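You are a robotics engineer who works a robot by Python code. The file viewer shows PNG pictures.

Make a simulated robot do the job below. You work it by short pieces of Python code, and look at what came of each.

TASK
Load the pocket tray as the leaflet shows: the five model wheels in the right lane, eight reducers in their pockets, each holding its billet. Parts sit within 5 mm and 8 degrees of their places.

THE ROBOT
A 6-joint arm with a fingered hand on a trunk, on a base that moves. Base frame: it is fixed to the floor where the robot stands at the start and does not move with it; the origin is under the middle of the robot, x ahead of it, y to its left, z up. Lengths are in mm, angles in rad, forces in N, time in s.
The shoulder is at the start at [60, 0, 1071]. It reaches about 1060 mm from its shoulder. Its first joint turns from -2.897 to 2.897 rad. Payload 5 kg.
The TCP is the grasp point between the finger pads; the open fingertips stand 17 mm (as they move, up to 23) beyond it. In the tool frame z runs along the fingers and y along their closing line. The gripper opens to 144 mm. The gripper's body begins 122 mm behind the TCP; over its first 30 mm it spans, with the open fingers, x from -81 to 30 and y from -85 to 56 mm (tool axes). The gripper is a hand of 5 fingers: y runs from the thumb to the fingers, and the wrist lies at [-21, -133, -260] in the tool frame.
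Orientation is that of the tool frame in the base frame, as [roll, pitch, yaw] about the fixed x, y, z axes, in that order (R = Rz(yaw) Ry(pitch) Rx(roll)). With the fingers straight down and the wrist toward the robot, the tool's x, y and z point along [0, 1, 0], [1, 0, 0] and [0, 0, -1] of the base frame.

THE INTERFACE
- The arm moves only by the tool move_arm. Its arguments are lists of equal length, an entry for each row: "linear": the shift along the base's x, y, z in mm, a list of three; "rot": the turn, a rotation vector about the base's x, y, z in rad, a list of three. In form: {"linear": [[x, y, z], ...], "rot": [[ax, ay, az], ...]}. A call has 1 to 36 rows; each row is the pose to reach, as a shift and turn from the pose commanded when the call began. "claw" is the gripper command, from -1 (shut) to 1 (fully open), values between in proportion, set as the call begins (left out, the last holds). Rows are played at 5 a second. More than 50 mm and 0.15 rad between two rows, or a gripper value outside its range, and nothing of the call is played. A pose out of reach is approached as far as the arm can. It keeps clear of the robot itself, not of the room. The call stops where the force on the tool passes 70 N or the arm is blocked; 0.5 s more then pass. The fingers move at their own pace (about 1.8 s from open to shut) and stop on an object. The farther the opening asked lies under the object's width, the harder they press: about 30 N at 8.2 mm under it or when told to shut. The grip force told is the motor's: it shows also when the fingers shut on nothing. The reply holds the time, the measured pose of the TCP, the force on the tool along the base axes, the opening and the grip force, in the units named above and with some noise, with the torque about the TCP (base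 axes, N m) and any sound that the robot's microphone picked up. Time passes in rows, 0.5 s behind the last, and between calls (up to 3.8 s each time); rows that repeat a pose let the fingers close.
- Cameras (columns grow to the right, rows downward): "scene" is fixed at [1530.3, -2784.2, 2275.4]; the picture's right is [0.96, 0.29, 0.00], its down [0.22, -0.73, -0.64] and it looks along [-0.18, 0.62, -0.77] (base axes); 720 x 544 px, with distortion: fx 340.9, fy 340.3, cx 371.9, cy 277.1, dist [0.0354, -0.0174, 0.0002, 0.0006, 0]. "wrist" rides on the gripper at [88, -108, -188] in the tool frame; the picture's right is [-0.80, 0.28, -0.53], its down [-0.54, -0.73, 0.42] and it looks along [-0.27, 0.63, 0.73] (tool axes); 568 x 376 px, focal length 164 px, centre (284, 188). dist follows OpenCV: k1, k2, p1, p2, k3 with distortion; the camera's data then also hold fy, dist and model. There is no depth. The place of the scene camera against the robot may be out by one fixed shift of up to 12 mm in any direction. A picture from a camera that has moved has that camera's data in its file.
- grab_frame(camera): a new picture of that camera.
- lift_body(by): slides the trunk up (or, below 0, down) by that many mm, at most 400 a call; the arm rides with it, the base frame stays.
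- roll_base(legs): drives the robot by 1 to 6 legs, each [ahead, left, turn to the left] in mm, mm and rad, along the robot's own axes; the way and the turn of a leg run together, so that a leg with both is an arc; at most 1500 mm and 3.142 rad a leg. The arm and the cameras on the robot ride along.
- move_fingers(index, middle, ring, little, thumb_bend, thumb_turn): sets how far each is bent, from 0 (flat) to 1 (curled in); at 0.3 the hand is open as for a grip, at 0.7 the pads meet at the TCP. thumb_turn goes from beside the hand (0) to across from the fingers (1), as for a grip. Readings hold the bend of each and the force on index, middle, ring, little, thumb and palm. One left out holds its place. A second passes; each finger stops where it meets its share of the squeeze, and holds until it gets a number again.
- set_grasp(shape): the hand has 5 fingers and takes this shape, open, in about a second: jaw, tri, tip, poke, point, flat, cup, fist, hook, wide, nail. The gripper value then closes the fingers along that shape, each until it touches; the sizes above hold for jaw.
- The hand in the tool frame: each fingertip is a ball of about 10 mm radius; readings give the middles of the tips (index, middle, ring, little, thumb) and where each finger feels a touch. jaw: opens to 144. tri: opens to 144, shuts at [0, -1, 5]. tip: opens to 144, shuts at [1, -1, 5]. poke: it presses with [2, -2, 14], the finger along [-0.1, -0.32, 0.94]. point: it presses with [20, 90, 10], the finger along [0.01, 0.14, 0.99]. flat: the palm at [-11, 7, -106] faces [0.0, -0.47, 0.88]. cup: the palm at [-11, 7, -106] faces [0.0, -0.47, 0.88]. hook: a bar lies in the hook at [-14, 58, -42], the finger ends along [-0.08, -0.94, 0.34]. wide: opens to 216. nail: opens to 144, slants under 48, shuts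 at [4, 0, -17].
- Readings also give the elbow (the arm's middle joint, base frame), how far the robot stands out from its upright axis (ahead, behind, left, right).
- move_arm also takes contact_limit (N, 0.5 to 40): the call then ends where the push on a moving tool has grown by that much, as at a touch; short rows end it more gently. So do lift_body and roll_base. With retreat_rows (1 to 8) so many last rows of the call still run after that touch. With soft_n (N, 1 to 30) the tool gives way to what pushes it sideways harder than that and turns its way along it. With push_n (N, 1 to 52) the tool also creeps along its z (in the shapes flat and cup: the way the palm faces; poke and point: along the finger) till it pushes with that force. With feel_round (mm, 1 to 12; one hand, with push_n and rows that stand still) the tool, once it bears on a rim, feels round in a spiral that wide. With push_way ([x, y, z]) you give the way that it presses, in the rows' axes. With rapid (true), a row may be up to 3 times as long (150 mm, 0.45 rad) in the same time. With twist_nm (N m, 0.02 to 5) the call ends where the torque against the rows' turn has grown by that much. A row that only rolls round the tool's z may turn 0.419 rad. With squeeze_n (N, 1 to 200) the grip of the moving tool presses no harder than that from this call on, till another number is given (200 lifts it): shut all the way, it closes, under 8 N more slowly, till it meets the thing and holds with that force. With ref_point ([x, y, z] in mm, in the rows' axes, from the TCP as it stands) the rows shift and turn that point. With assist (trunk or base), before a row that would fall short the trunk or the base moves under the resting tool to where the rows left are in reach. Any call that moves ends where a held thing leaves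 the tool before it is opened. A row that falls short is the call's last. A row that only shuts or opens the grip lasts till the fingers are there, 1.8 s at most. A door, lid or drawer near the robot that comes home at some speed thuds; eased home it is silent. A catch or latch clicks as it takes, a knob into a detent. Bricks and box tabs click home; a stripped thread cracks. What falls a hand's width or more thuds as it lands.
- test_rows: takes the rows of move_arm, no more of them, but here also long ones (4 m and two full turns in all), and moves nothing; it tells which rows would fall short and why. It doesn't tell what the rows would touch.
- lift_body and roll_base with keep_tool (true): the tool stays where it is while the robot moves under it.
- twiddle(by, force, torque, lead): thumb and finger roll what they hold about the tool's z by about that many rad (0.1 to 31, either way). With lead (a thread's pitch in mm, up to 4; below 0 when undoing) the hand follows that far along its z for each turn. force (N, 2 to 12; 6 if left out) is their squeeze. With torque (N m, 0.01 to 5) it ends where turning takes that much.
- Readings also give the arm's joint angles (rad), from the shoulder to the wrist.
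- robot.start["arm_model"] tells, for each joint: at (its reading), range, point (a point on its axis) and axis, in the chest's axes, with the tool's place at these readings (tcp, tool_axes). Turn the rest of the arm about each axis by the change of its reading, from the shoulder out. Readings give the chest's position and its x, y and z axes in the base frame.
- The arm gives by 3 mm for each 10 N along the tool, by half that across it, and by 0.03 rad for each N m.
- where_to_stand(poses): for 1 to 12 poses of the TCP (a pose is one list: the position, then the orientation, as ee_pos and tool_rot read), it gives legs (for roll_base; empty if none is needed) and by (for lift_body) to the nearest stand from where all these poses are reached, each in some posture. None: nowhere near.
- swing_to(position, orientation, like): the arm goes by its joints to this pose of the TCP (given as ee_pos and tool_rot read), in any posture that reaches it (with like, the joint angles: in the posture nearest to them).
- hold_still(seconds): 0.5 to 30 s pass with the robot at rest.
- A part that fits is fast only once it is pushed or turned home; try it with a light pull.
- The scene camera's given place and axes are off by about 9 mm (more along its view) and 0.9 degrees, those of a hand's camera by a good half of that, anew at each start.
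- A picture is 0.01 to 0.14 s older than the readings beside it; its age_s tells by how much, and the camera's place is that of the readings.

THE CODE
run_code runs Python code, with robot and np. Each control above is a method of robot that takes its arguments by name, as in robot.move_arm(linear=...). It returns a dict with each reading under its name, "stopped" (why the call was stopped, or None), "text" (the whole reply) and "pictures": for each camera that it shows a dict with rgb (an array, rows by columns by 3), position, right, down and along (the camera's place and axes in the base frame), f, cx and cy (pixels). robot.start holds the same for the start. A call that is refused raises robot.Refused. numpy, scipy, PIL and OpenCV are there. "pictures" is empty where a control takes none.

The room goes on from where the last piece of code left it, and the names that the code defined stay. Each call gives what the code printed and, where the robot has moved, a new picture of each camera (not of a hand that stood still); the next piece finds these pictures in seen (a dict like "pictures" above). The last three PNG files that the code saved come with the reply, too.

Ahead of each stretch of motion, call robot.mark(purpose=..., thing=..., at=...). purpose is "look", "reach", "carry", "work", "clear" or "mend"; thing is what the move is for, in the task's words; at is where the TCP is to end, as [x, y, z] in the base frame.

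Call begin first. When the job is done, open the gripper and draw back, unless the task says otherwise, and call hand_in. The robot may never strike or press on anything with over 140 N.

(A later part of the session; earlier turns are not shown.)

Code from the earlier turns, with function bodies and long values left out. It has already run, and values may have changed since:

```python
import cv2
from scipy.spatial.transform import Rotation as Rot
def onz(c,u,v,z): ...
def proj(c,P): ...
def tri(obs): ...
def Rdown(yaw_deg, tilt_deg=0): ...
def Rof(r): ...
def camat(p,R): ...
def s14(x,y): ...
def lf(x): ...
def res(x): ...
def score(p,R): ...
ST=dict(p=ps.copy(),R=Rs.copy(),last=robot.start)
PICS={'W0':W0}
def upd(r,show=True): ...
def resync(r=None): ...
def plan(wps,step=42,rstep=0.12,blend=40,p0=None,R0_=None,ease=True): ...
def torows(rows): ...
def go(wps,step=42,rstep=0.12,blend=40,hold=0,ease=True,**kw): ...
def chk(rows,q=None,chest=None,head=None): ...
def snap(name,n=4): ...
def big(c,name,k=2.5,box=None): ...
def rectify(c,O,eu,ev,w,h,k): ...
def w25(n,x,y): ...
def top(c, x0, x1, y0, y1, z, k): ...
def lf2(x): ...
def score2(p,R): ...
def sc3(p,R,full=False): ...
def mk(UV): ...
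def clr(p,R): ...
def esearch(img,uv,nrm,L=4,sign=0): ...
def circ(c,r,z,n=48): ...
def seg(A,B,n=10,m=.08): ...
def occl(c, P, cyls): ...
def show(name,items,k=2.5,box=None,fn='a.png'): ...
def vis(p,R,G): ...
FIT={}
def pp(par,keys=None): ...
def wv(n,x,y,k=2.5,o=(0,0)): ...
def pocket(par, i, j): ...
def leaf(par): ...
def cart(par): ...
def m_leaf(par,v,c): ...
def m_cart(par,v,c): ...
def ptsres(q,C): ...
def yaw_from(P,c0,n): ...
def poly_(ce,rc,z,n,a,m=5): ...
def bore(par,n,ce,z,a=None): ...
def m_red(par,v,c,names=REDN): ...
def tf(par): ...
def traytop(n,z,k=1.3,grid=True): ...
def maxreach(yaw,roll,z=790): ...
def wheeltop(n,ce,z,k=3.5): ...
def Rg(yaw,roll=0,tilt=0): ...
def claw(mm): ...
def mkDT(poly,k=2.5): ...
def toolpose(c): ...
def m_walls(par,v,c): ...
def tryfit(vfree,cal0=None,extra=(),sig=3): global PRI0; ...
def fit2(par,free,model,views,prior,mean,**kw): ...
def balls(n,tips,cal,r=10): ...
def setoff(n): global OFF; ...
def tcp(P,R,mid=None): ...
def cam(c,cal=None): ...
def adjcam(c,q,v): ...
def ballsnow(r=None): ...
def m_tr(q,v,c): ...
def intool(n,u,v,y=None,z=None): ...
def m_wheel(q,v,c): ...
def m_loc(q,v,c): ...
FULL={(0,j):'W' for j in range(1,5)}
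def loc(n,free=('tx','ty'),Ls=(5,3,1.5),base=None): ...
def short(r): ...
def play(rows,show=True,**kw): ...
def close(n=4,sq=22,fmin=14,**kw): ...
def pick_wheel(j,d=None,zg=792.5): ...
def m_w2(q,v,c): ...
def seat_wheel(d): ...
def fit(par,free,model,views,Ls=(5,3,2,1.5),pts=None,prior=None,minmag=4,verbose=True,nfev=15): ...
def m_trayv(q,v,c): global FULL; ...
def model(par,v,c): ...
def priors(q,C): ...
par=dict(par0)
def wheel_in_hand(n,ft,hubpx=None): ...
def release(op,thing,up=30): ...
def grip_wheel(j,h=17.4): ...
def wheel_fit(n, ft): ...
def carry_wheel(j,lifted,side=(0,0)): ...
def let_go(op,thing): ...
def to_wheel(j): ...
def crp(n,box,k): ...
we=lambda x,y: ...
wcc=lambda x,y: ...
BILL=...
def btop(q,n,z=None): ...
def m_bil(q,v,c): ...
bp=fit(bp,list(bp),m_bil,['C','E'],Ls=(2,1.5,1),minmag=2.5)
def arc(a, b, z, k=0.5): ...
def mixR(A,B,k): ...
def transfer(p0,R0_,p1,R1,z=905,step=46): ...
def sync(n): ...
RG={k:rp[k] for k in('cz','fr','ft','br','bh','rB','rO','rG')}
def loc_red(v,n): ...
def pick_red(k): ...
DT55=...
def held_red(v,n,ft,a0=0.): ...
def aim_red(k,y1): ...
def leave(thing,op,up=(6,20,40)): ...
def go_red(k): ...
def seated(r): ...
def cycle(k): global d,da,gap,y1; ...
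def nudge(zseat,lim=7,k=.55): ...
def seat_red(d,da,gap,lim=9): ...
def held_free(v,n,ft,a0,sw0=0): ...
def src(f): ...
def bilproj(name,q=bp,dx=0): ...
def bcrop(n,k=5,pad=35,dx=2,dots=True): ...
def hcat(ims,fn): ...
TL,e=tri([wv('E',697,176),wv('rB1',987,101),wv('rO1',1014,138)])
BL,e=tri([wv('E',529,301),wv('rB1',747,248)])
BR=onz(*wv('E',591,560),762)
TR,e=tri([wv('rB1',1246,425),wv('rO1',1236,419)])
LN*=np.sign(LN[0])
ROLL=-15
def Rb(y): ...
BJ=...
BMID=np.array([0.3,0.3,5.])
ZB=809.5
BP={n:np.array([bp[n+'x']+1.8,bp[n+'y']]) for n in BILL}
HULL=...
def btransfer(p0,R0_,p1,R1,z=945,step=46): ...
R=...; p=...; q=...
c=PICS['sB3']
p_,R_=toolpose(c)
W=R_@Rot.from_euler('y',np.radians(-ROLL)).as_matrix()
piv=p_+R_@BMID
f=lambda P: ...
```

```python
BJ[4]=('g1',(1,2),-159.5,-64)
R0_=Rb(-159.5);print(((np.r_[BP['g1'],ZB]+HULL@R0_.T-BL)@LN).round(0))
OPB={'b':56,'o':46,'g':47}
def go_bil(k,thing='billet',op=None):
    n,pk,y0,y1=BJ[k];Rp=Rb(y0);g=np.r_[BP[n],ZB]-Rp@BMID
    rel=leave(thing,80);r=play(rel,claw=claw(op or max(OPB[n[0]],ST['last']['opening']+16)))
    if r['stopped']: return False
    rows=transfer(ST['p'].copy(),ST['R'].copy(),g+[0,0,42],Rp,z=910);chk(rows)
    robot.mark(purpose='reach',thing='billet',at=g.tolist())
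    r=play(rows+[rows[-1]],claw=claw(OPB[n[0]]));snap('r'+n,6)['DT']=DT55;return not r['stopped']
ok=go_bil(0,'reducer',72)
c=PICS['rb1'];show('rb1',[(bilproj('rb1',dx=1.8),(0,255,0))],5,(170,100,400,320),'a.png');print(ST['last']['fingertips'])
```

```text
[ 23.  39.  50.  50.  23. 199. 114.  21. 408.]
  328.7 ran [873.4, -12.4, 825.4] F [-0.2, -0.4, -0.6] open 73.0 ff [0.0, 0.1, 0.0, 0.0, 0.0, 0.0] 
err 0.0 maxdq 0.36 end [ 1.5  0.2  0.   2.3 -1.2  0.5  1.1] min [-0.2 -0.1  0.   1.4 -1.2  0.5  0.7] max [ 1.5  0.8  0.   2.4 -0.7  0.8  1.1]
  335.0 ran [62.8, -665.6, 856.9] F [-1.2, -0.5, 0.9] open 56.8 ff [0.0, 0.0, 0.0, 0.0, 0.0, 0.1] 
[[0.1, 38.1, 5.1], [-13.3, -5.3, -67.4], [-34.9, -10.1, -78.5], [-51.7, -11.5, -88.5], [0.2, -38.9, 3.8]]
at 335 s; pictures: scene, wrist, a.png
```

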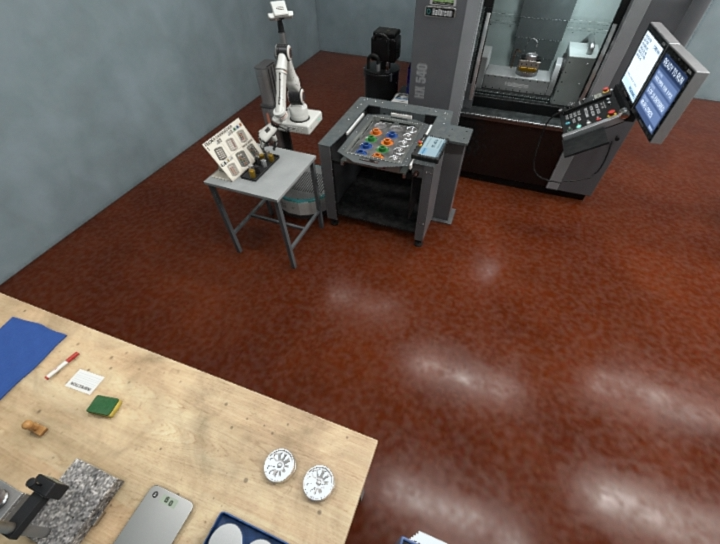

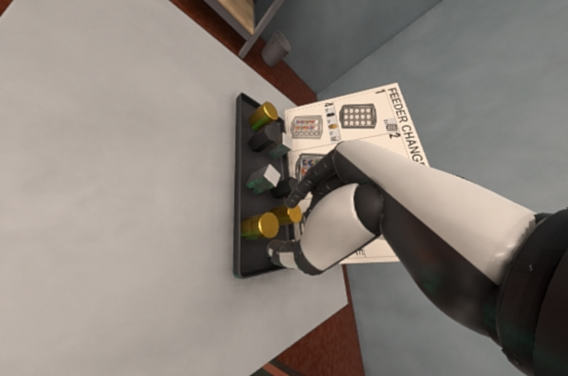

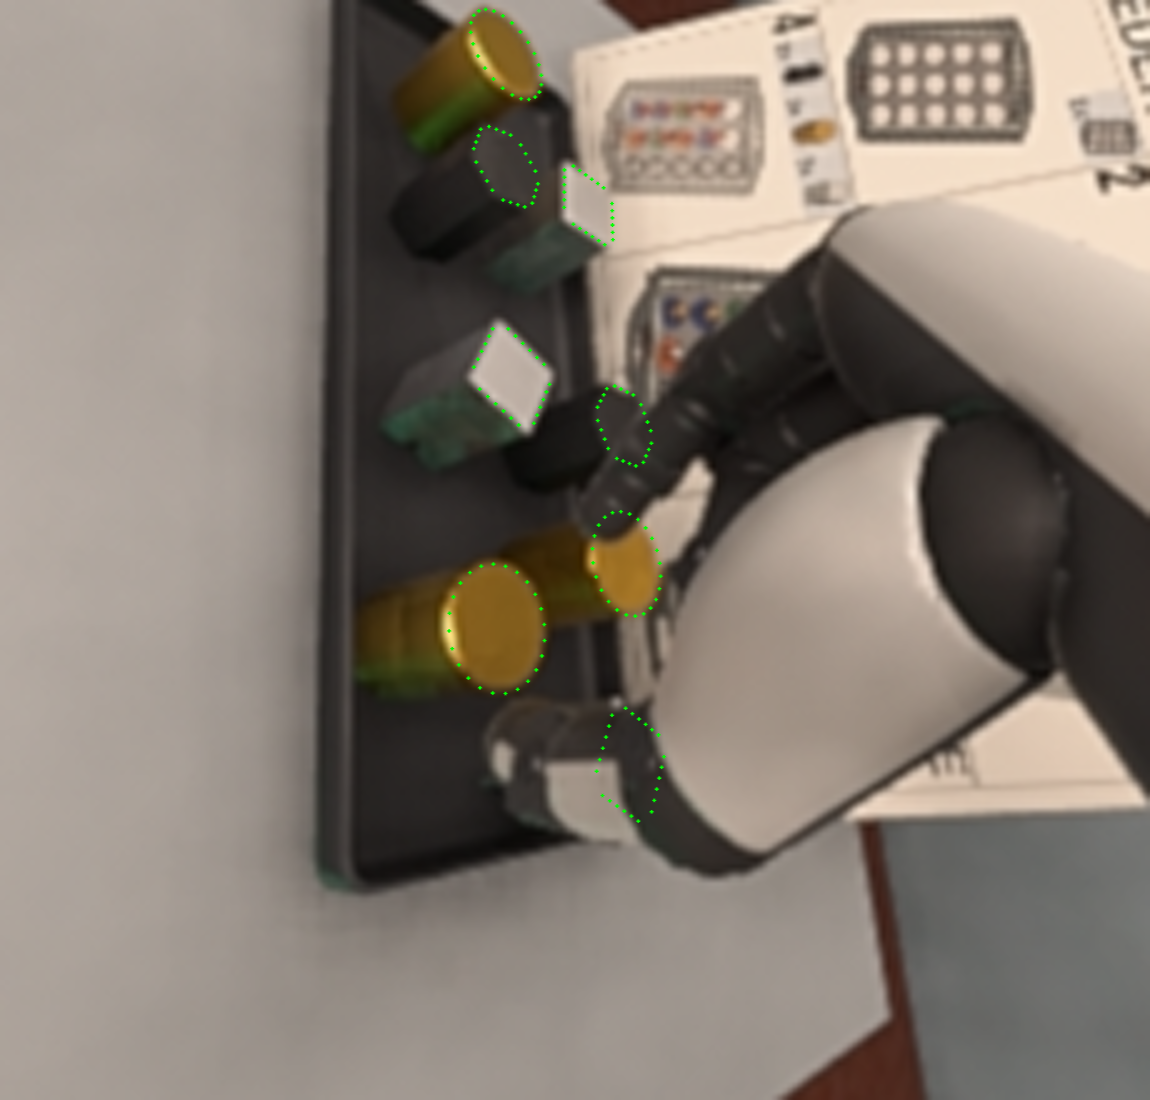

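```python
BS={'b':19.8,'o':21.6,'g':18.2};BLEN=58.
def prism(kind,top,B,a,rad,Lb,cc,wt=(1,1,1),frac=(.12,.92)):
    # edges of a billet: top outline, side edges, near part of the bottom outline
    o=[];cp=None if cc is None else B.T@(cc['position']-top)
    if kind=='b':
        P,T=circ((0,0),rad,0,32);N=np.c_[T[:,1],-T[:,0]]
        ang=np.radians(a)
        S=[np.array([rad*np.cos(t),rad*np.sin(t)]) for t in PR['sil']];sv=[True,True]
    else:
        m=4 if kind=='o' else 6
        P,T=poly_((0,0),rad,0,m,a,6 if m==4 else 4);N=np.c_[T[:,1],-T[:,0]]
        ts=np.radians(a)+np.arange(m)*2*np.pi/m;S=[rad*np.array([np.cos(t),np.sin(t)]) for t in ts];sv=[True]*m
        if cp is not None:
            for i,t in enumerate(ts):
                f=[np.dot([np.cos(t+s*np.pi/m),np.sin(t+s*np.pi/m)],cp[:2]-S[i])/np.linalg.norm(cp[:2]) for s in(1,-1)];sv[i]=max(f)>.12
    near=True if cp is None else (N*(cp[:2]-P[:,:2])).sum(1)/np.linalg.norm(cp[:2])>.15
    o.append((P,T,wt[0]>0,wt[0]))
    for s,v_ in zip(S,sv):
        zz=-Lb*np.linspace(*frac,10);o.append((np.c_[np.tile(s,(10,1)),zz],np.tile([0,0,1.],(10,1)),v_ and wt[1]>0,wt[1]))
    o.append((P-[0,0,Lb],T,near&(wt[2]>0),wt[2]))
    return [(top+P@B.T,T@B.T,ok,w) for P,T,ok,w in o]
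PR={}
def setsil(c,top,rad):
    d=c['position'][:2]-top[:2];t0=np.arctan2(d[1],d[0]);h=np.arccos(rad/np.linalg.norm(d));PR['sil']=(t0+h,t0-h)
BA={n:bp.get(n+'a',0.) for n in BILL}
def loc_bil(v,n,free=('x','y','a'),wt=(1,.6,0),Ls=(3,2,1.2),mm=3):
    c=PICS[v];q=dict(x=BP[n][0],y=BP[n][1],z=820.7,a=BA[n],r=BS[n[0]],L=BLEN);setsil(cam(c),np.r_[BP[n],0],q['r'])
    free=[f for f in free if not(f=='a' and n[0]=='b')]
    m=lambda q,v,cc:prism(n[0],np.array([q['x'],q['y'],q['z']]),np.eye(3),q['a'],q['r'],q['L'],cc,wt)
    q=fit(q,free,m,[v],Ls=Ls,minmag=mm);pp(q);return q
U=[]
for n in('b1','o2','b3','g2','o3'):
    q=loc_bil('rb1',n);q=loc_bil('rb1',n,('x','y','a','r','L'),(1,.6,.6));U.append((FIT['uv']['rb1'],(0,255,0)))
show('rb1',U,7,(230,95,310,250),'a.png');
```

```text
{'rb1': (48, 0.3)}
{'x': 60.83, 'y': -666.91, 'z': 820.7, 'a': 0.0, 'r': 19.8, 'L': 58.0}
{'rb1': (62, 0.24)}
{'x': 60.8, 'y': -666.97, 'z': 820.7, 'a': 0.0, 'r': 19.66, 'L': 52.02}
{'rb1': (54, 0.13)}
{'x': 42.51, 'y': -752.31, 'z': 820.7, 'a': 12.17, 'r': 21.6, 'L': 58.0}
{'rb1': (66, 0.15)}
{'x': 42.52, 'y': -752.33, 'z': 820.7, 'a': 11.94, 'r': 21.48, 'L': 53.77}
{'rb1': (52, 0.26)}
{'x': 27.61, 'y': -897.57, 'z': 820.7, 'a': 0.0, 'r': 19.8, 'L': 58.0}
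{'rb1': (66, 0.22)}
{'x': 27.67, 'y': -897.57, 'z': 820.7, 'a': 0.0, 'r': 19.93, 'L': 51.25}
{'rb1': (59, 0.15)}
{'x': 34.52, 'y': -841.05, 'z': 820.7, 'a': 5.13, 'r': 18.2, 'L': 58.0}
{'rb1': (70, 0.14)}
{'x': 34.49, 'y': -841.08, 'z': 820.7, 'a': 4.98, 'r': 18.28, 'L': 54.23}
{'rb1': (50, 0.15)}
{'x': -13.04, 'y': -840.85, 'z': 820.7, 'a': 33.71, 'r': 21.6, 'L': 58.0}
{'rb1': (63, 0.17)}
{'x': -12.94, 'y': -840.8, 'z': 820.7, 'a': 33.99, 'r': 21.61, 'L': 51.18}
at 335 s; pictures: a.png
```

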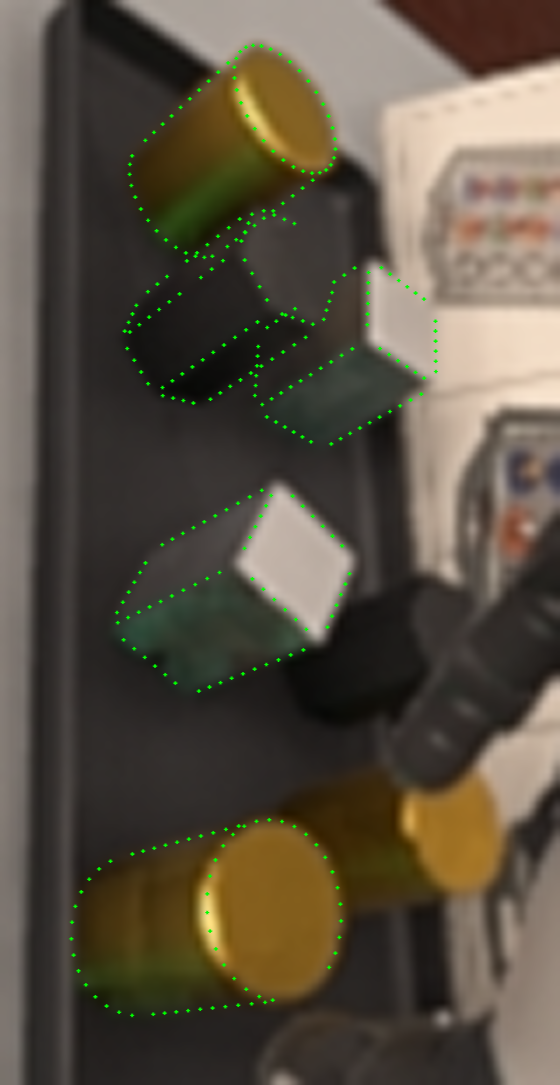

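```python
BLEN=54.5;ZB=811.
BP.update(o2=np.array([42.5,-752.3]),b3=np.array([27.,-897.6]),g2=np.array([34.3,-841.]),o3=np.array([-13.3,-840.9]));BA.update(o2=12.1,g2=5.1,o3=34.)
GI={}
def grip_bil(k,q=None,sq=25):
    n,pk,y0,y1=BJ[k];v='r'+n;sync(v);q=q or loc_bil(v,n,wt=(1,.6,.3));p_,R_=toolpose(PICS[v])
    if n[0]!='b':
        per=90 if n[0]=='o' else 60;y0=y0+(q['a']+per/2-y0+per/2)%per-per/2
    R=Rb(y0);g=ST['p']+(np.array([q['x'],q['y'],ZB])-R@BMID-p_);print('yaw',y0,'move',g-ST['p'])
    if np.linalg.norm((g-ST['p'])[:2])>8: return False
    r=play(plan([(g+[0,0,24],R),(g,R)],step=14,blend=5))
    if r['stopped']: return False
    r=play([(g,R)]*3,claw=-1,squeeze_n=sq)
    if min(r['finger forces'][0],r['finger forces'][4])<14: r=play([(g,R)]*3)
    print(r['fingertips'][0],r['fingertips'][4]);GI[n]=dict(y0=y0,a=q['a'],g=g);snap('g'+n)
    w={'b':39.6,'o':30.5,'g':31.5}[n[0]]
    return w-11<r['opening']<w+1 and min(r['finger forces'][0],r['finger forces'][4])>=14
ok=grip_bil(0);print(ok)
show('gb1',[],7,(220,170,340,290),'a.png');
```

```text
cmd-meas [-0.8 -0.5 -0.4] rot [ 2.9  1.4 -6.3]
{'rb1': (62, 0.22)}
{'x': 60.79, 'y': -666.94, 'z': 820.7, 'a': 0.0, 'r': 19.8, 'L': 54.5}
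yaw -125 move [  0.1  -1.7 -40.9]
  336.2 ran [61.8, -667.3, 816.9] F [1.0, 0.9, -0.6] open 56.8 ff [0.0, 0.1, 0.0, 0.1, 0.0, 0.1] 
  338.7 ran [61.9, -667.1, 817.0] F [-1.0, -0.1, -0.9] open 36.2 ff [21.8, 0.1, 0.0, 0.1, 22.5, 0.1] [[0.0, 19.0, 5.1], None, None, None, [1.0, -20.1, 4.4]]
[1.1, 25.5, 4.1] [0.2, -28.2, 4.0]
True
at 339 s; pictures: scene, wrist, a.png
```

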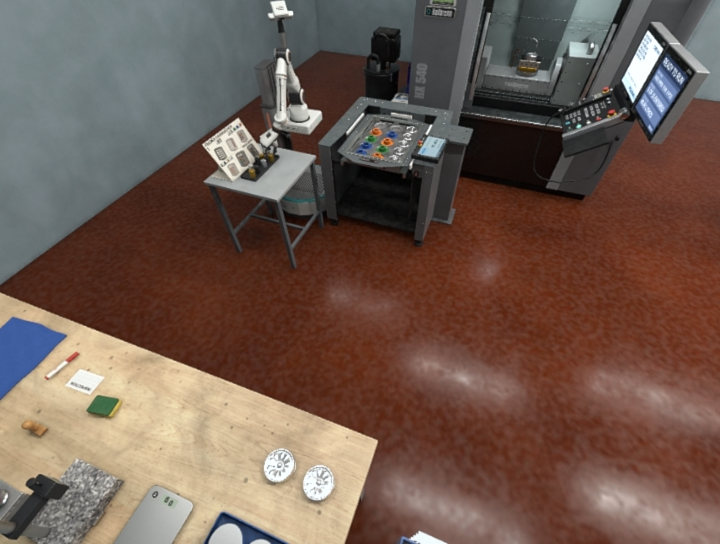

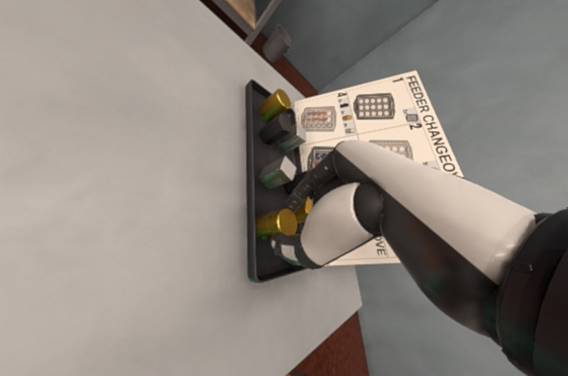

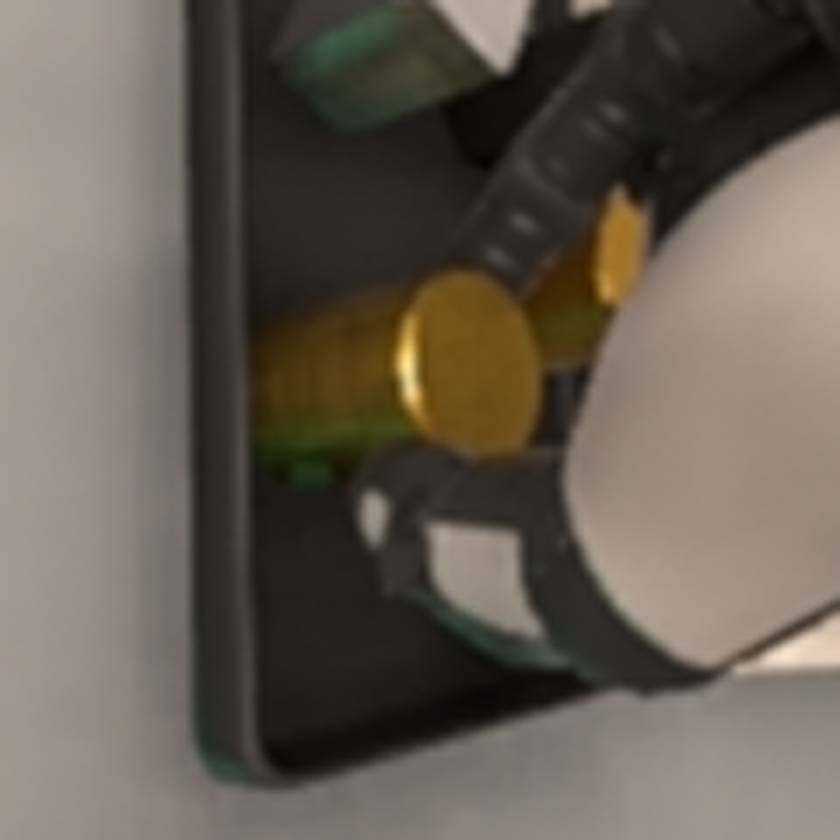

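```python
def carry_bil(k):
    n,pk,y0,y1=BJ[k];g=ST['p'].copy();R=ST['R'].copy();Rq=Rb(y1)
    hov=np.r_[pocket(par,*pk)+[1.2,1.],795+10+45.]-Rq@BMID
    up=[(g+[0,0,z],R) for z in(4,14,34,66)];dn=[(hov+[0,0,z],Rq) for z in(12,4,0,0,0)]
    rows=up+transfer(up[-1][0],R,hov+[0,0,28],Rq,z=948)+dn;chk(rows)
    robot.mark(purpose='carry',thing='billet',at=(hov-[0,0,40]).tolist())
    r=play(rows);print(r['fingertips'][0],r['fingertips'][4]);snap('p'+n,8);return not r['stopped']
ok=carry_bil(0)
show('pb1',[],7,(205,170,345,300),'a.png');
```

```text
err 0.0 maxdq 0.26 end [ 0.2  0.5  0.   1.9 -1.   0.5  0.7] min [ 0.2 -0.1  0.   1.8 -1.4  0.5  0.5] max [ 1.5  0.5  0.   2.3 -0.9  0.8  1.3]
  344.9 ran [702.4, -370.3, 854.2] F [-0.8, -0.2, -5.9] open 35.7 ff [21.2, 0.0, 0.0, 0.1, 21.1, 0.0] [[-0.3, 19.1, 4.6], None, None, None, [0.7, -20.3, 3.4]]
[1.3, 24.8, 5.0] [0.2, -28.2, 4.0]
at 345 s; pictures: scene, wrist, a.png
```

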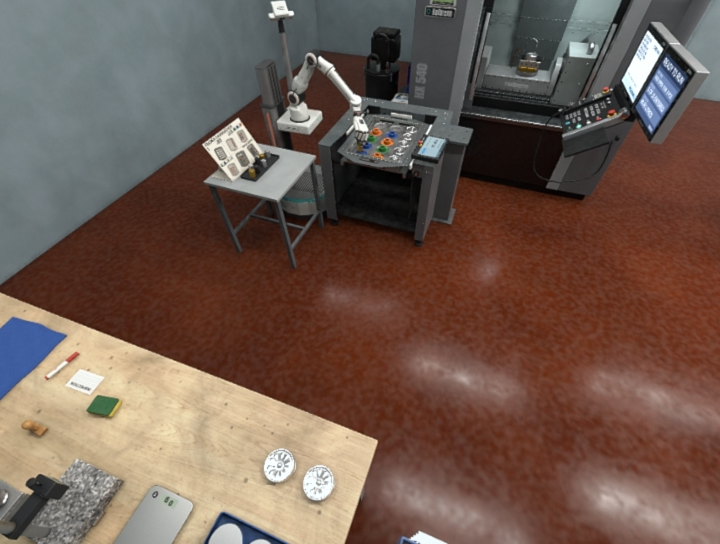

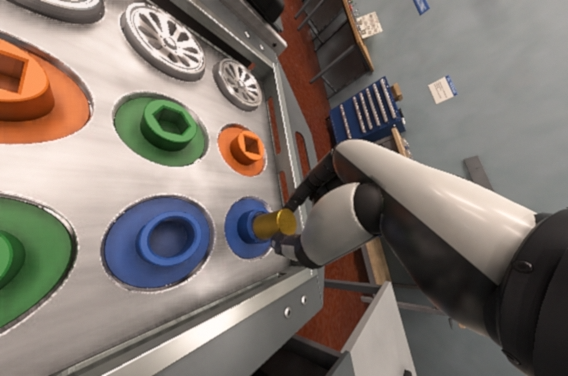

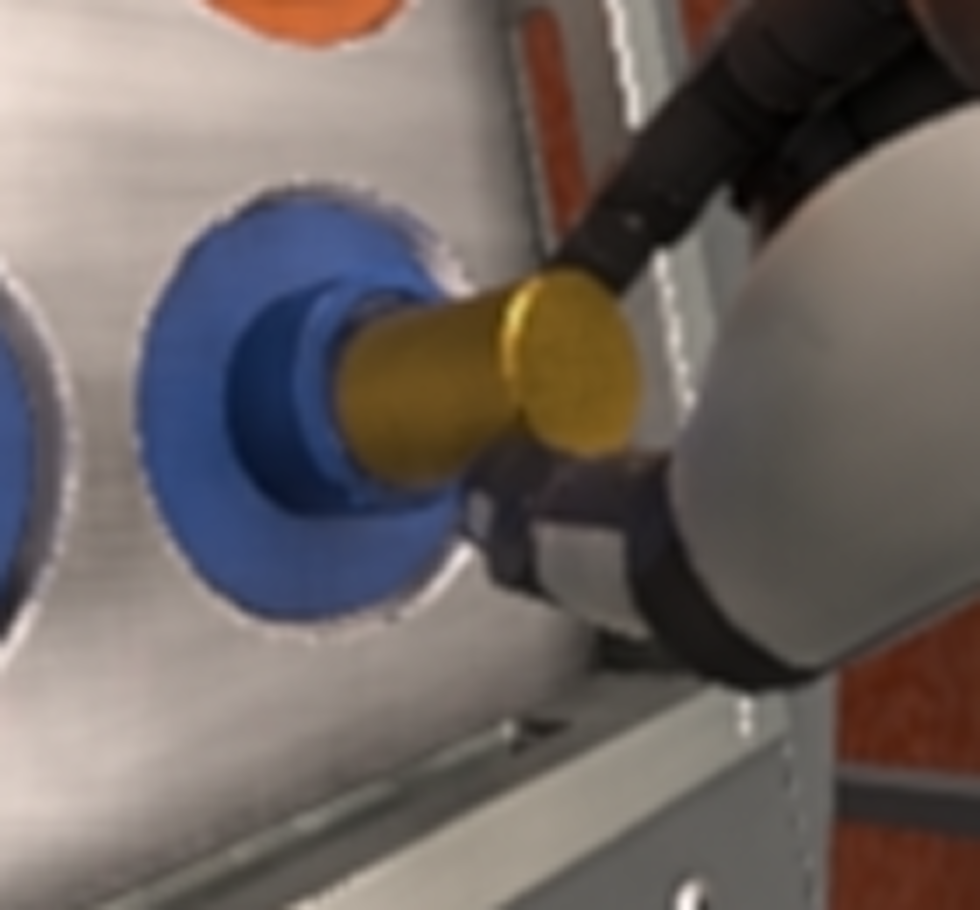

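```python
def maskDT(polys,base=None):
    m=np.zeros((376,568),np.uint8)
    if base is not None: m[base<=0]=1
    for p in polys: cv2.fillPoly(m,[np.round(np.array(p)*8).astype(np.int32)],1,cv2.LINE_8,3)
    f=(1-m).astype(np.uint8);f[0]=f[-1]=0;f[:,0]=f[:,-1]=0
    return cv2.distanceTransform(f,cv2.DIST_L2,5)
cc2=lambda p,k=7,o=(205,170):[((x+.5)/k-.5+o[0],(y+.5)/k-.5+o[1]) for x,y in p]
H36=cc2([(468,495),(480,463),(518,435),(535,452),(590,468),(672,457),(695,405),(750,270),(740,185),(680,235),(625,285),(590,260),(552,258),(600,185),(680,85),(745,0),(980,0),(980,690),(810,690),(760,695),(640,640),(490,580),(465,540)])
DT36=maskDT([H36],DT55)
RN={(0,1):'B1',(1,1):'O2',(0,2):'B2',(1,2):'G2',(0,3):'G1',(1,3):'O3',(0,4):'O1',(1,4):'B3'}
TA={'B':0.,'O':41.,'G':26.};BT=795.0
def m_seated(n,ce,zt,a,cc,oc=(),wb=1.):
    o=[];me=[(ce[0],ce[1],RG['br']+1.5,zt-31,zt)]
    for r,z,mode,w in[(RG['br'],zt,'top',.7),(RG['br'],zt-RG['bh']+RG['ft'],'foot',.7)]:
        P,T=circ(ce,r,z,36);ok=True
        if cc is not None:
            nn=np.c_[T[:,1],-T[:,0]];d=cc['position'][:2]-P[:,:2];fac=(nn*d).sum(1)/np.linalg.norm(d,axis=1)
            ok=~occl(cc,P,oc)
            if mode=='foot': ok&=fac>.1
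        o.append((P,T,ok,w))
    P,T=bore(RG,n,ce,zt,a);o.append((P,T,(True if cc is None else ~occl(cc,P,oc))&(wb>0),wb))
    return o
def fit_reds(v,pks,oc=(),free_z=False,zt=BT,Ls=(3,1.5,1.2),init=None):
    q={'zt':zt};fr=['zt'] if free_z else []
    for pk in pks:
        n=RN[pk];q[n+'x'],q[n+'y']=pocket(init or par,*pk);q[n+'a']=TA[n[0]];fr+=[n+'x',n+'y']+([n+'a'] if n[0]!='B' else [])
    def m(q,v,cc): return [e for pk in pks for e in m_seated(RN[pk],(q[RN[pk]+'x'],q[RN[pk]+'y']),q['zt'],q[RN[pk]+'a'],cc,oc)]
    q=fit(q,fr,m,[v],Ls=Ls,minmag=2.5);pp(q,fr);return q
def held_bil(v,n,ft,a0,pri=dict(y=.7,h=1.2,tx=1.5,sw=4.)):
    c=PICS[v];p_,R_=toolpose(c);ym=(ft[0][1]+ft[4][1])/2+YOFF;ey=R_[:,1];ex=np.cross(ey,[0,0,-1.]);ex/=np.linalg.norm(ex);piv=p_+R_@[0.5,0,4.6]
    def geo(q):
        B=Rot.from_rotvec(ey*np.radians(q['sw'])+ex*np.radians(q['tx'])).as_matrix();return piv+ex*q['x']+ey*q['y']+B@[0,0,q['h']],B
    q=dict(x=0.,y=ym,h=9.7,sw=0.,tx=0.,a=a0);setsil(cam(c),piv,BS[n[0]]);fr=[k for k in q if k!='a' or n[0]!='b']
    m=lambda q,v,cc:prism(n[0],*geo(q),q['a'],BS[n[0]],BLEN,cc,(1,.8,.8))
    q=fit2(q,fr,m,[v],pri,dict(y=ym,h=9.7,tx=0.,sw=0.),Ls=(3,1.5,1.2),minmag=2.5);pp(q);top,B=geo(q);return top,top-B[:,2]*BLEN,q
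YOFF=2.0
v='pb1';c=PICS[v];c['DT']=DT36;ft=ST['last']['fingertips']
top,bot,qb=held_bil(v,'b1',ft,0.);u1=FIT['uv'][v];print(top,bot,FIT['sd'])
oc=[(top[0],top[1],22.5,bot[2],top[2])]
qr=fit_reds(v,[(0,1),(0,2),(1,1),(1,2)],oc,True);u2=FIT['uv'][v];print(FIT['sd']['zt'],[pocket(par,*pk) for pk in [(0,1),(0,2),(1,1),(1,2)]])
show(v,[(u1,(255,0,0)),(u2,(255,255,0))],6,(120,90,320,290),'a.png');print(toolpose(c)[0],ST['p'])
```

```text
{'pb1': (44, 0.33)}
{'x': -1.79, 'y': 0.93, 'h': 5.84, 'sw': 2.61, 'tx': 0.47, 'a': 0.0}
[ 700.8 -372.   854.3] [ 702.2 -369.8  799.8] {'x': np.float64(0.6143540576348175), 'y': np.float64(0.527344679595345), 'h': np.float64(0.8282966303972118), 'sw': np.float64(0.4867642764435621), 'tx': np.float64(0.6582406084214842)}
{'pb1': (269, 0.22)}
{'zt': 794.54, 'B1x': 705.19, 'B1y': -373.48, 'B2x': 713.87, 'B2y': -249.02, 'O2x': 850.88, 'O2y': -384.35, 'O2a': 40.85, 'G2x': 859.56, 'G2y': -259.49, 'G2a': 24.81}
0.45369426399200524 [array([ 701.4, -374.3]), array([ 710. , -251.2]), array([ 846.1, -384.5]), array([ 854.7, -261.3])]
[ 702.  -369.3  853. ] [ 703.1 -372.4  854.9]
at 345 s; pictures: a.png
```

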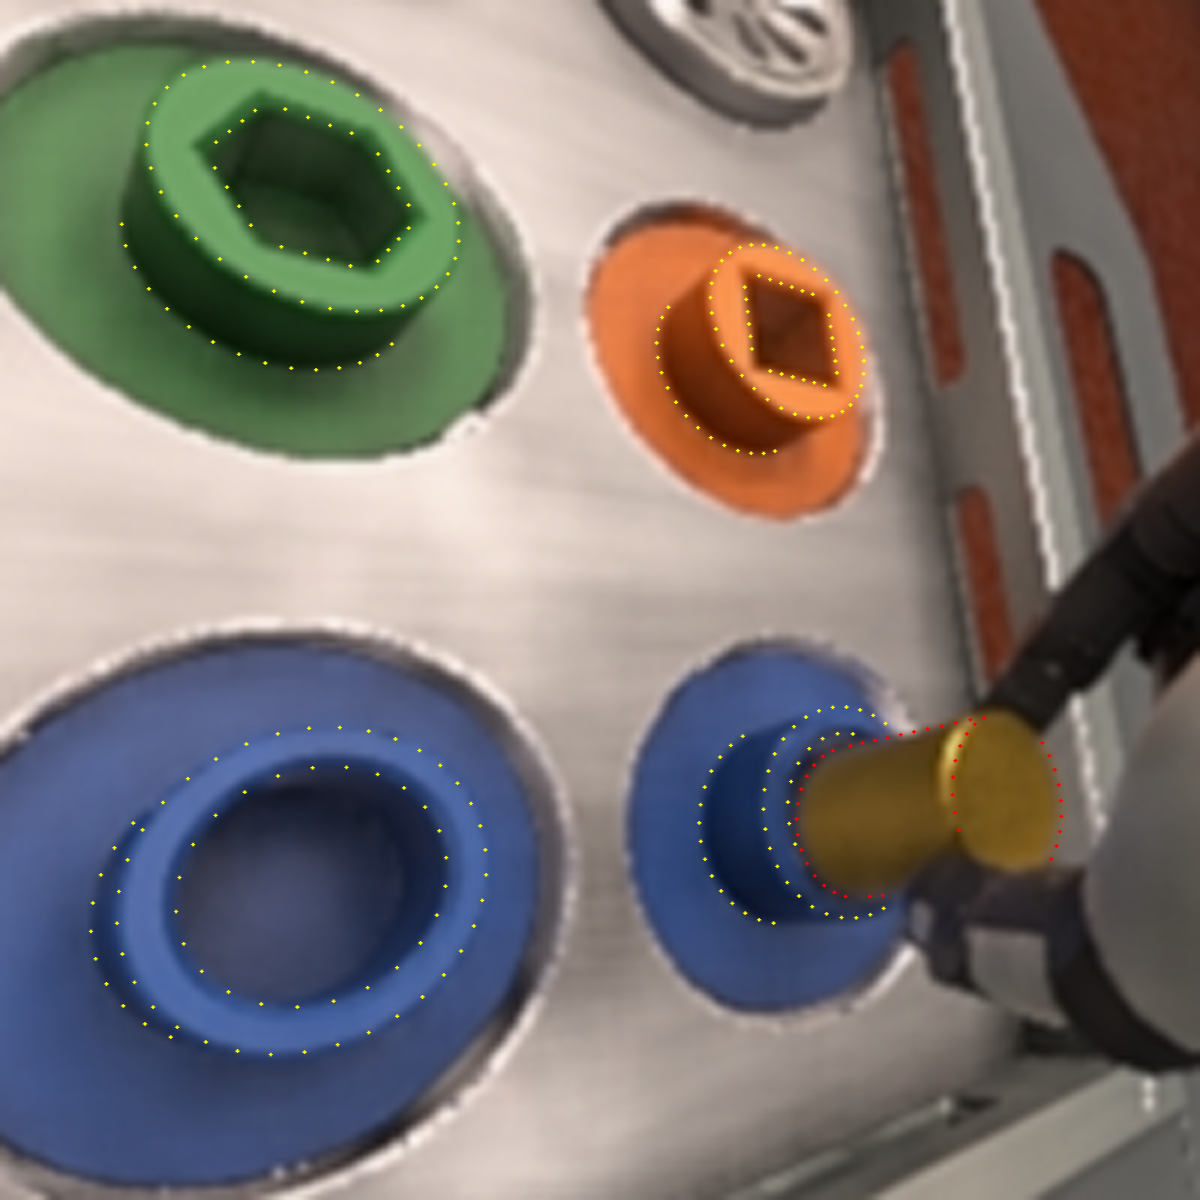

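```python
_prism0=prism
def prism(kind,top,B,a,rad,Lb,cc,wt=(1,1,1),frac=(.12,.92)):
    if kind!='b': return _prism0(kind,top,B,a,rad,Lb,cc,wt,frac)
    o=_prism0(kind,top-B[:,2]*.6,B,a,rad,Lb-2.2,cc,wt,frac);P,T,ok,w=o[0]
    if cc is not None: ok=((P-top)@(cc['position']-top)*[1])<(0.25*rad*np.linalg.norm((cc['position']-top)[:2])-.6*(cc['position']-top)[2])
    o[0]=(P,T,ok,w);return o
ims=[]
for v in('gb1','pb1'):
    PICS[v]['DT']=DT36
    top,bot,qb=held_bil(v,'b1',ft,0.);print(top,bot,toolpose(PICS[v])[0]);ims.append(show(v,[(FIT['uv'][v],(255,0,0))],10,(243,195,310,255),None))
hcat(ims,'a.png')
```

```text
{'gb1': (34, 0.21)}
{'x': -0.09, 'y': 0.18, 'h': 7.56, 'sw': -2.0, 'tx': -1.9, 'a': 0.0}
[  60.3 -666.2  821.2] [  57.8 -666.6  766.7] [  60.7 -666.5  818.2]
{'pb1': (34, 0.15)}
{'x': 0.16, 'y': -0.48, 'h': 6.98, 'sw': 1.2, 'tx': -0.4, 'a': 0.0}
[ 701.1 -369.4  855.4] [ 702.2 -368.8  800.9] [ 702.  -369.3  853. ]
at 345 s; pictures: a.png
```

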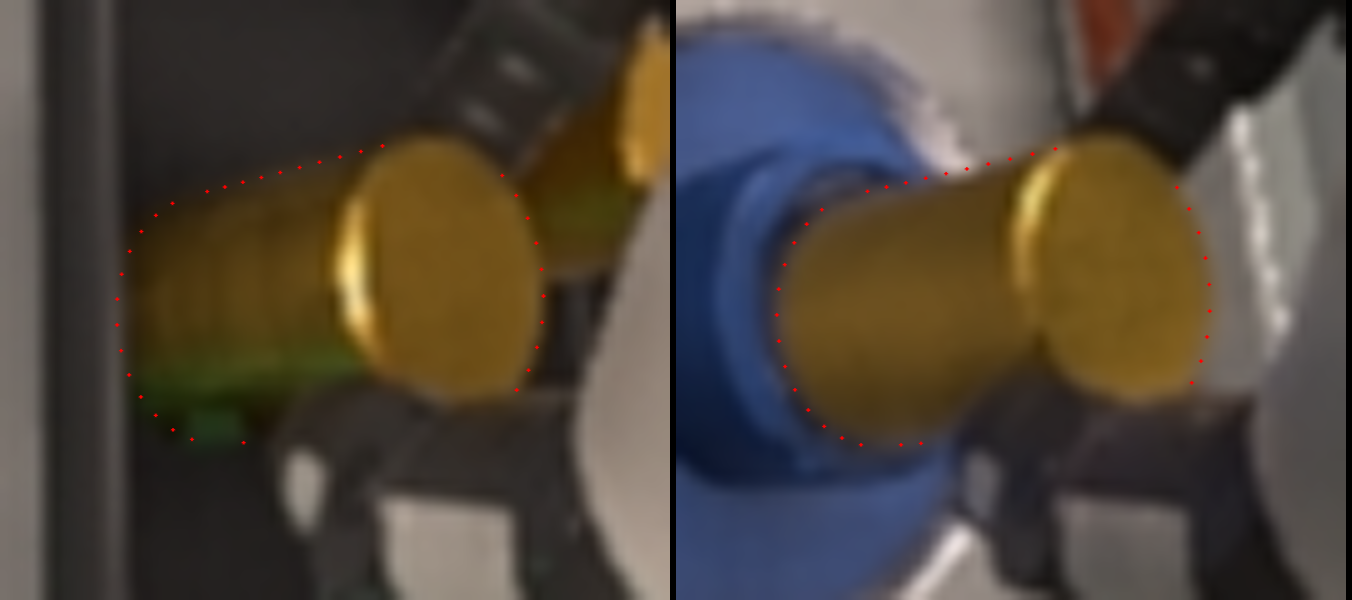

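```python
def aim_bil(k,v=None,DTm=None,zt=None,nb=None):
    n,pk,y0,y1=BJ[k];v=v or 'p'+n;c=PICS[v];c['DT']=DT36 if DTm is None else DTm;ft=ST['last']['fingertips']
    yaw=np.degrees(np.arctan2(ST['R'][1,1],ST['R'][0,1]));a0=GI[n]['a']+yaw-GI[n]['y0']
    top,bot,qb=held_bil(v,n,ft,a0,dict(y=.7,h=1.5,tx=1.,sw=1.5));u1=FIT['uv'][v]
    oc=[(top[0],top[1],BS[n[0]]+2.5,bot[2],top[2])]+[(*pocket(par,*p),24,795,821) for p in FULL if FULL[p]=='B']
    pks=[p for p in RN if abs(p[1]-pk[1])<=1 and (p==pk or p[1]>pk[1] or p[0]>pk[0]) and FULL[p]!='B']
    base=dict(par,tx=par['tx']+2.5,ty=par['ty']+1)
    qr=fit_reds(v,pks,oc,True,init=base);z=(qr['zt']+BT)/2 if zt is None else zt
    base=dict(base,tx=base['tx']+qr[RN[pk]+'x']-pocket(base,*pk)[0],ty=base['ty']+qr[RN[pk]+'y']-pocket(base,*pk)[1])
    qr=fit_reds(v,[pk],oc,False,zt=z,init=base,Ls=(1.5,1.2));u2=FIT['uv'][v];m=RN[pk]
    d=np.array([qr[m+'x'],qr[m+'y']])-bot[:2];da=0.
    if n[0]!='b': per=90 if n[0]=='o' else 60;da=(qr[m+'a']-qb['a']+per/2)%per-per/2
    print('bot',bot,'top',top,'d',d,'da',round(da,2),'gap',round(bot[2]-z,1))
    show(v,[(u1,(255,0,0)),(u2,(255,255,0))],9,(215,185,315,270),'a.png');return d,da,bot[2]-z
def trim(k,d,da,gap,keep=3.5):
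    R=Rot.from_euler('z',np.radians(da)).as_matrix()@ST['R'];p=ST['p']+np.r_[d,min(0,keep-gap)]
    r=play([(p,R)]*3);snap('q'+BJ[k][0],8);return aim_bil(k,'q'+BJ[k][0])
d,da,gap=aim_bil(0)
d,da,gap=trim(0,d,da,gap)
```

```text
{'pb1': (34, 0.16)}
{'x': 0.09, 'y': -0.34, 'h': 6.74, 'sw': 0.99, 'tx': -0.37, 'a': 83.0}
{'pb1': (267, 0.22)}
{'zt': 794.6, 'B1x': 705.15, 'B1y': -373.33, 'O2x': 850.84, 'O2y': -384.3, 'O2a': 40.85, 'B2x': 713.88, 'B2y': -249.01, 'G2x': 859.6, 'G2y': -259.32, 'G2a': 21.13}
{'pb1': (45, 0.32)}
{'B1x': 705.23, 'B1y': -373.19}
bot [ 702.1 -369.1  800.7] top [ 701.2 -369.5  855.2] d [ 3.1 -4.1] da 0.0 gap 5.9
  345.6 ran [704.7, -376.3, 850.6] F [0.8, -0.8, -6.2] open 35.7 ff [21.3, 0.0, 0.0, 0.0, 21.2, 0.1] [[-0.2, 19.7, 5.3], None, None, None, [1.1, -19.8, 4.1]]
{'qb1': (35, 0.15)}
{'x': 0.09, 'y': -0.44, 'h': 6.85, 'sw': 1.27, 'tx': -0.03, 'a': 83.0}
{'qb1': (266, 0.18)}
{'zt': 795.0, 'B1x': 705.21, 'B1y': -374.0, 'O2x': 851.29, 'O2y': -384.83, 'O2a': 41.83, 'B2x': 714.32, 'B2y': -249.39, 'G2x': 860.04, 'G2y': -259.94, 'G2a': 24.17}
{'qb1': (46, 0.25)}
{'B1x': 705.24, 'B1y': -374.0}
bot [ 705.4 -373.6  798.4] top [ 704.6 -374.5  852.9] d [-0.2 -0.4] da 0.0 gap 3.4
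at 346 s; pictures: scene, wrist, a.png
```

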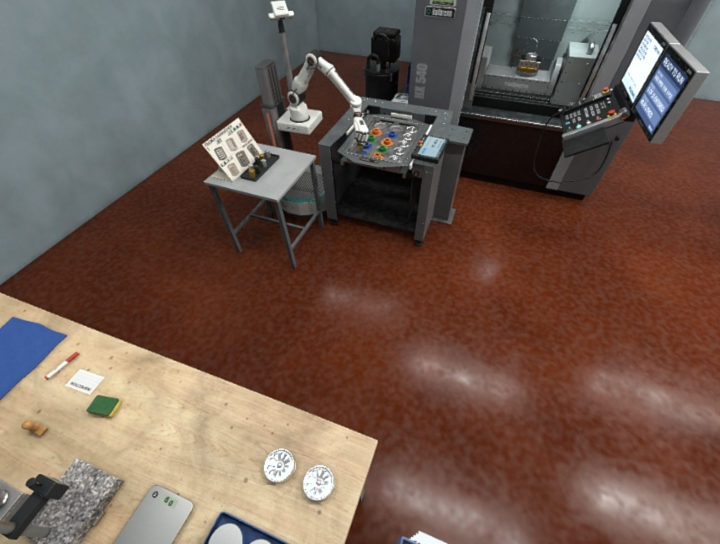

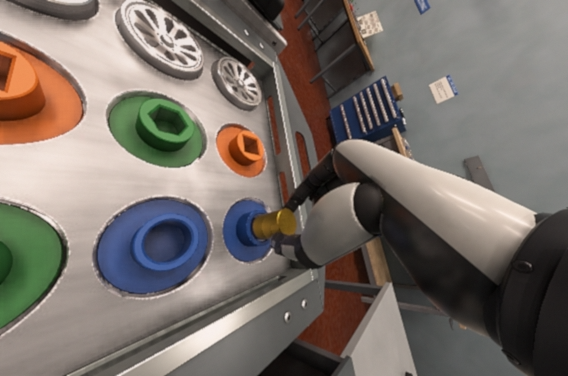

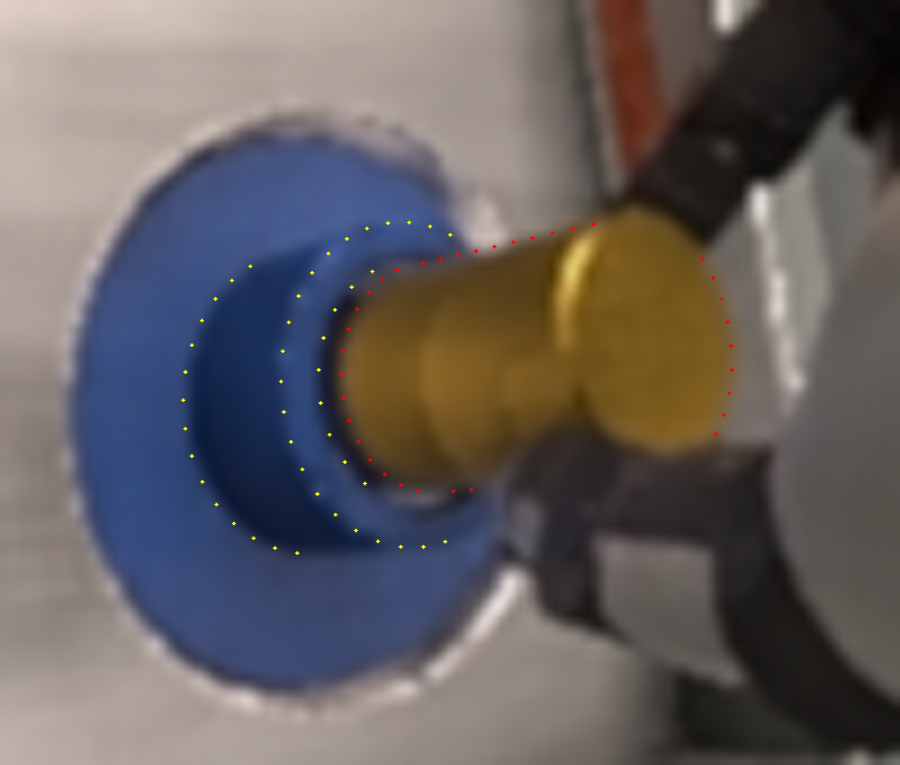

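```python
def insert(k,d,da,gap,lim=8,depth=33):
    R=Rot.from_euler('z',np.radians(da)).as_matrix()@ST['R'];p=ST['p']+np.r_[d,0];big=np.linalg.norm(d)>1.2 or abs(da)>1
    rows=[(p+[0,0,-max(0,min(2,gap-4))],R)]*(2 if big else 0);p1=rows[-1][0] if rows else p
    rows+=plan([(p+[0,0,-gap-depth],R)],step=4.6,ease=False,p0=p1,R0_=R)
    z0=toolpose(PICS[list(PICS)[-1]])[0][2];r=play(rows,contact_limit=lim);c=snap('s'+BJ[k][0],6)
    s=z0-(r['ee_pos'][2]+toolpose(c)[0][2])/2-gap;print('sank',round(s,1),r['ft_torque']);return s
s=insert(0,d,da,gap)
show('sb1',[],9,(215,175,330,280),'a.png');
```

```text
348.0 STOP [706.5, -375.2, 820.4] F [-1.1, 0.9, -2.5] open 35.6 ff [21.6, 0.1, 0.1, 0.1, 22.8, 0.1] [[-0.9, 19.0, 5.0], None, None, None, [-0.3, -20.0, 3.5]]
sank 26.3 [-0.01, -0.04, 0.01]
at 348 s; pictures: scene, wrist, a.png
```

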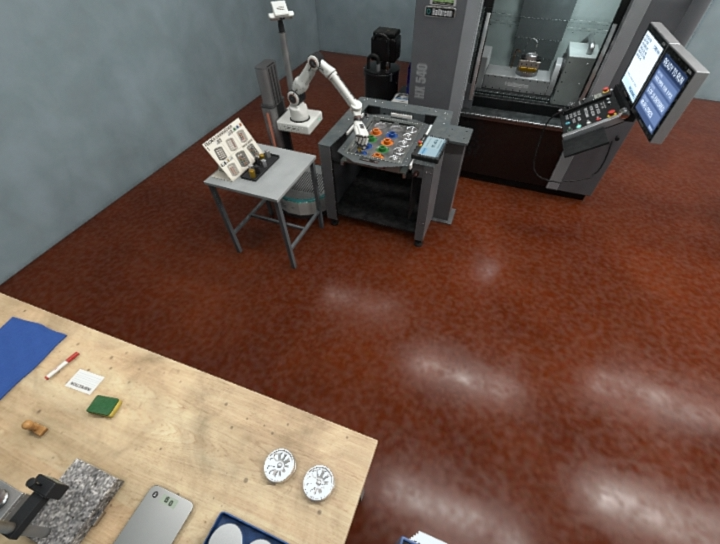

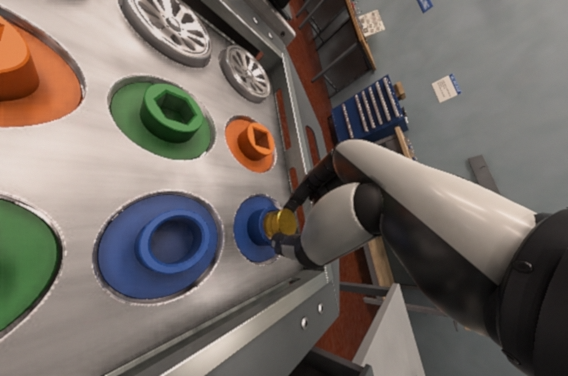

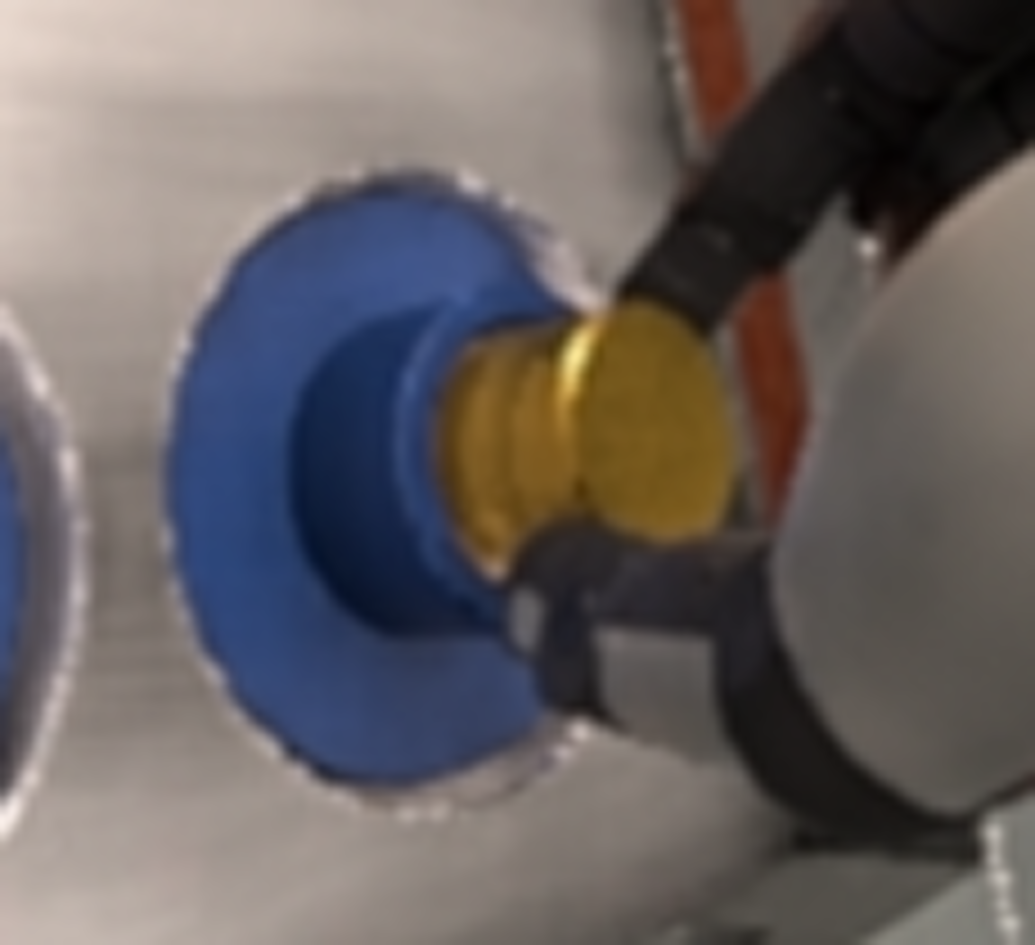

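```python
v='sb1';PICS[v]['DT']=DT36
qr=fit_reds(v,[(0,2),(1,2),(1,1)],(),True,init=dict(par,tx=par['tx']+4,ty=par['ty']+1));c=cam(PICS[v])
it=[]
for dz,col in((0,(255,255,0)),(26,(255,0,0)),(30,(0,255,0))):
    it.append((proj(c,circ((qr['B2x'],qr['B2y']),21,qr['zt']-dz,36)[0]),col));it.append((proj(c,poly_((qr['G2x'],qr['G2y']),19.3,qr['zt']-dz,6,qr['G2a'],3)[0]),col))
PICS['tmp']=dict(PICS[v],rgb=(255*(PICS[v]['rgb']/255.)**.55).astype(np.uint8))
hcat([show('tmp',it,9,(135,205,215,280),None),show('tmp',it,10,(138,78,205,145),None)],'a.png');del PICS['tmp']
```

```text
{'sb1': (221, 0.21)}
{'zt': 795.29, 'B2x': 713.79, 'B2y': -250.56, 'G2x': 859.44, 'G2y': -261.28, 'G2a': 25.66, 'O2x': 850.6, 'O2y': -386.09, 'O2a': 42.27}
at 348 s; pictures: a.png
```

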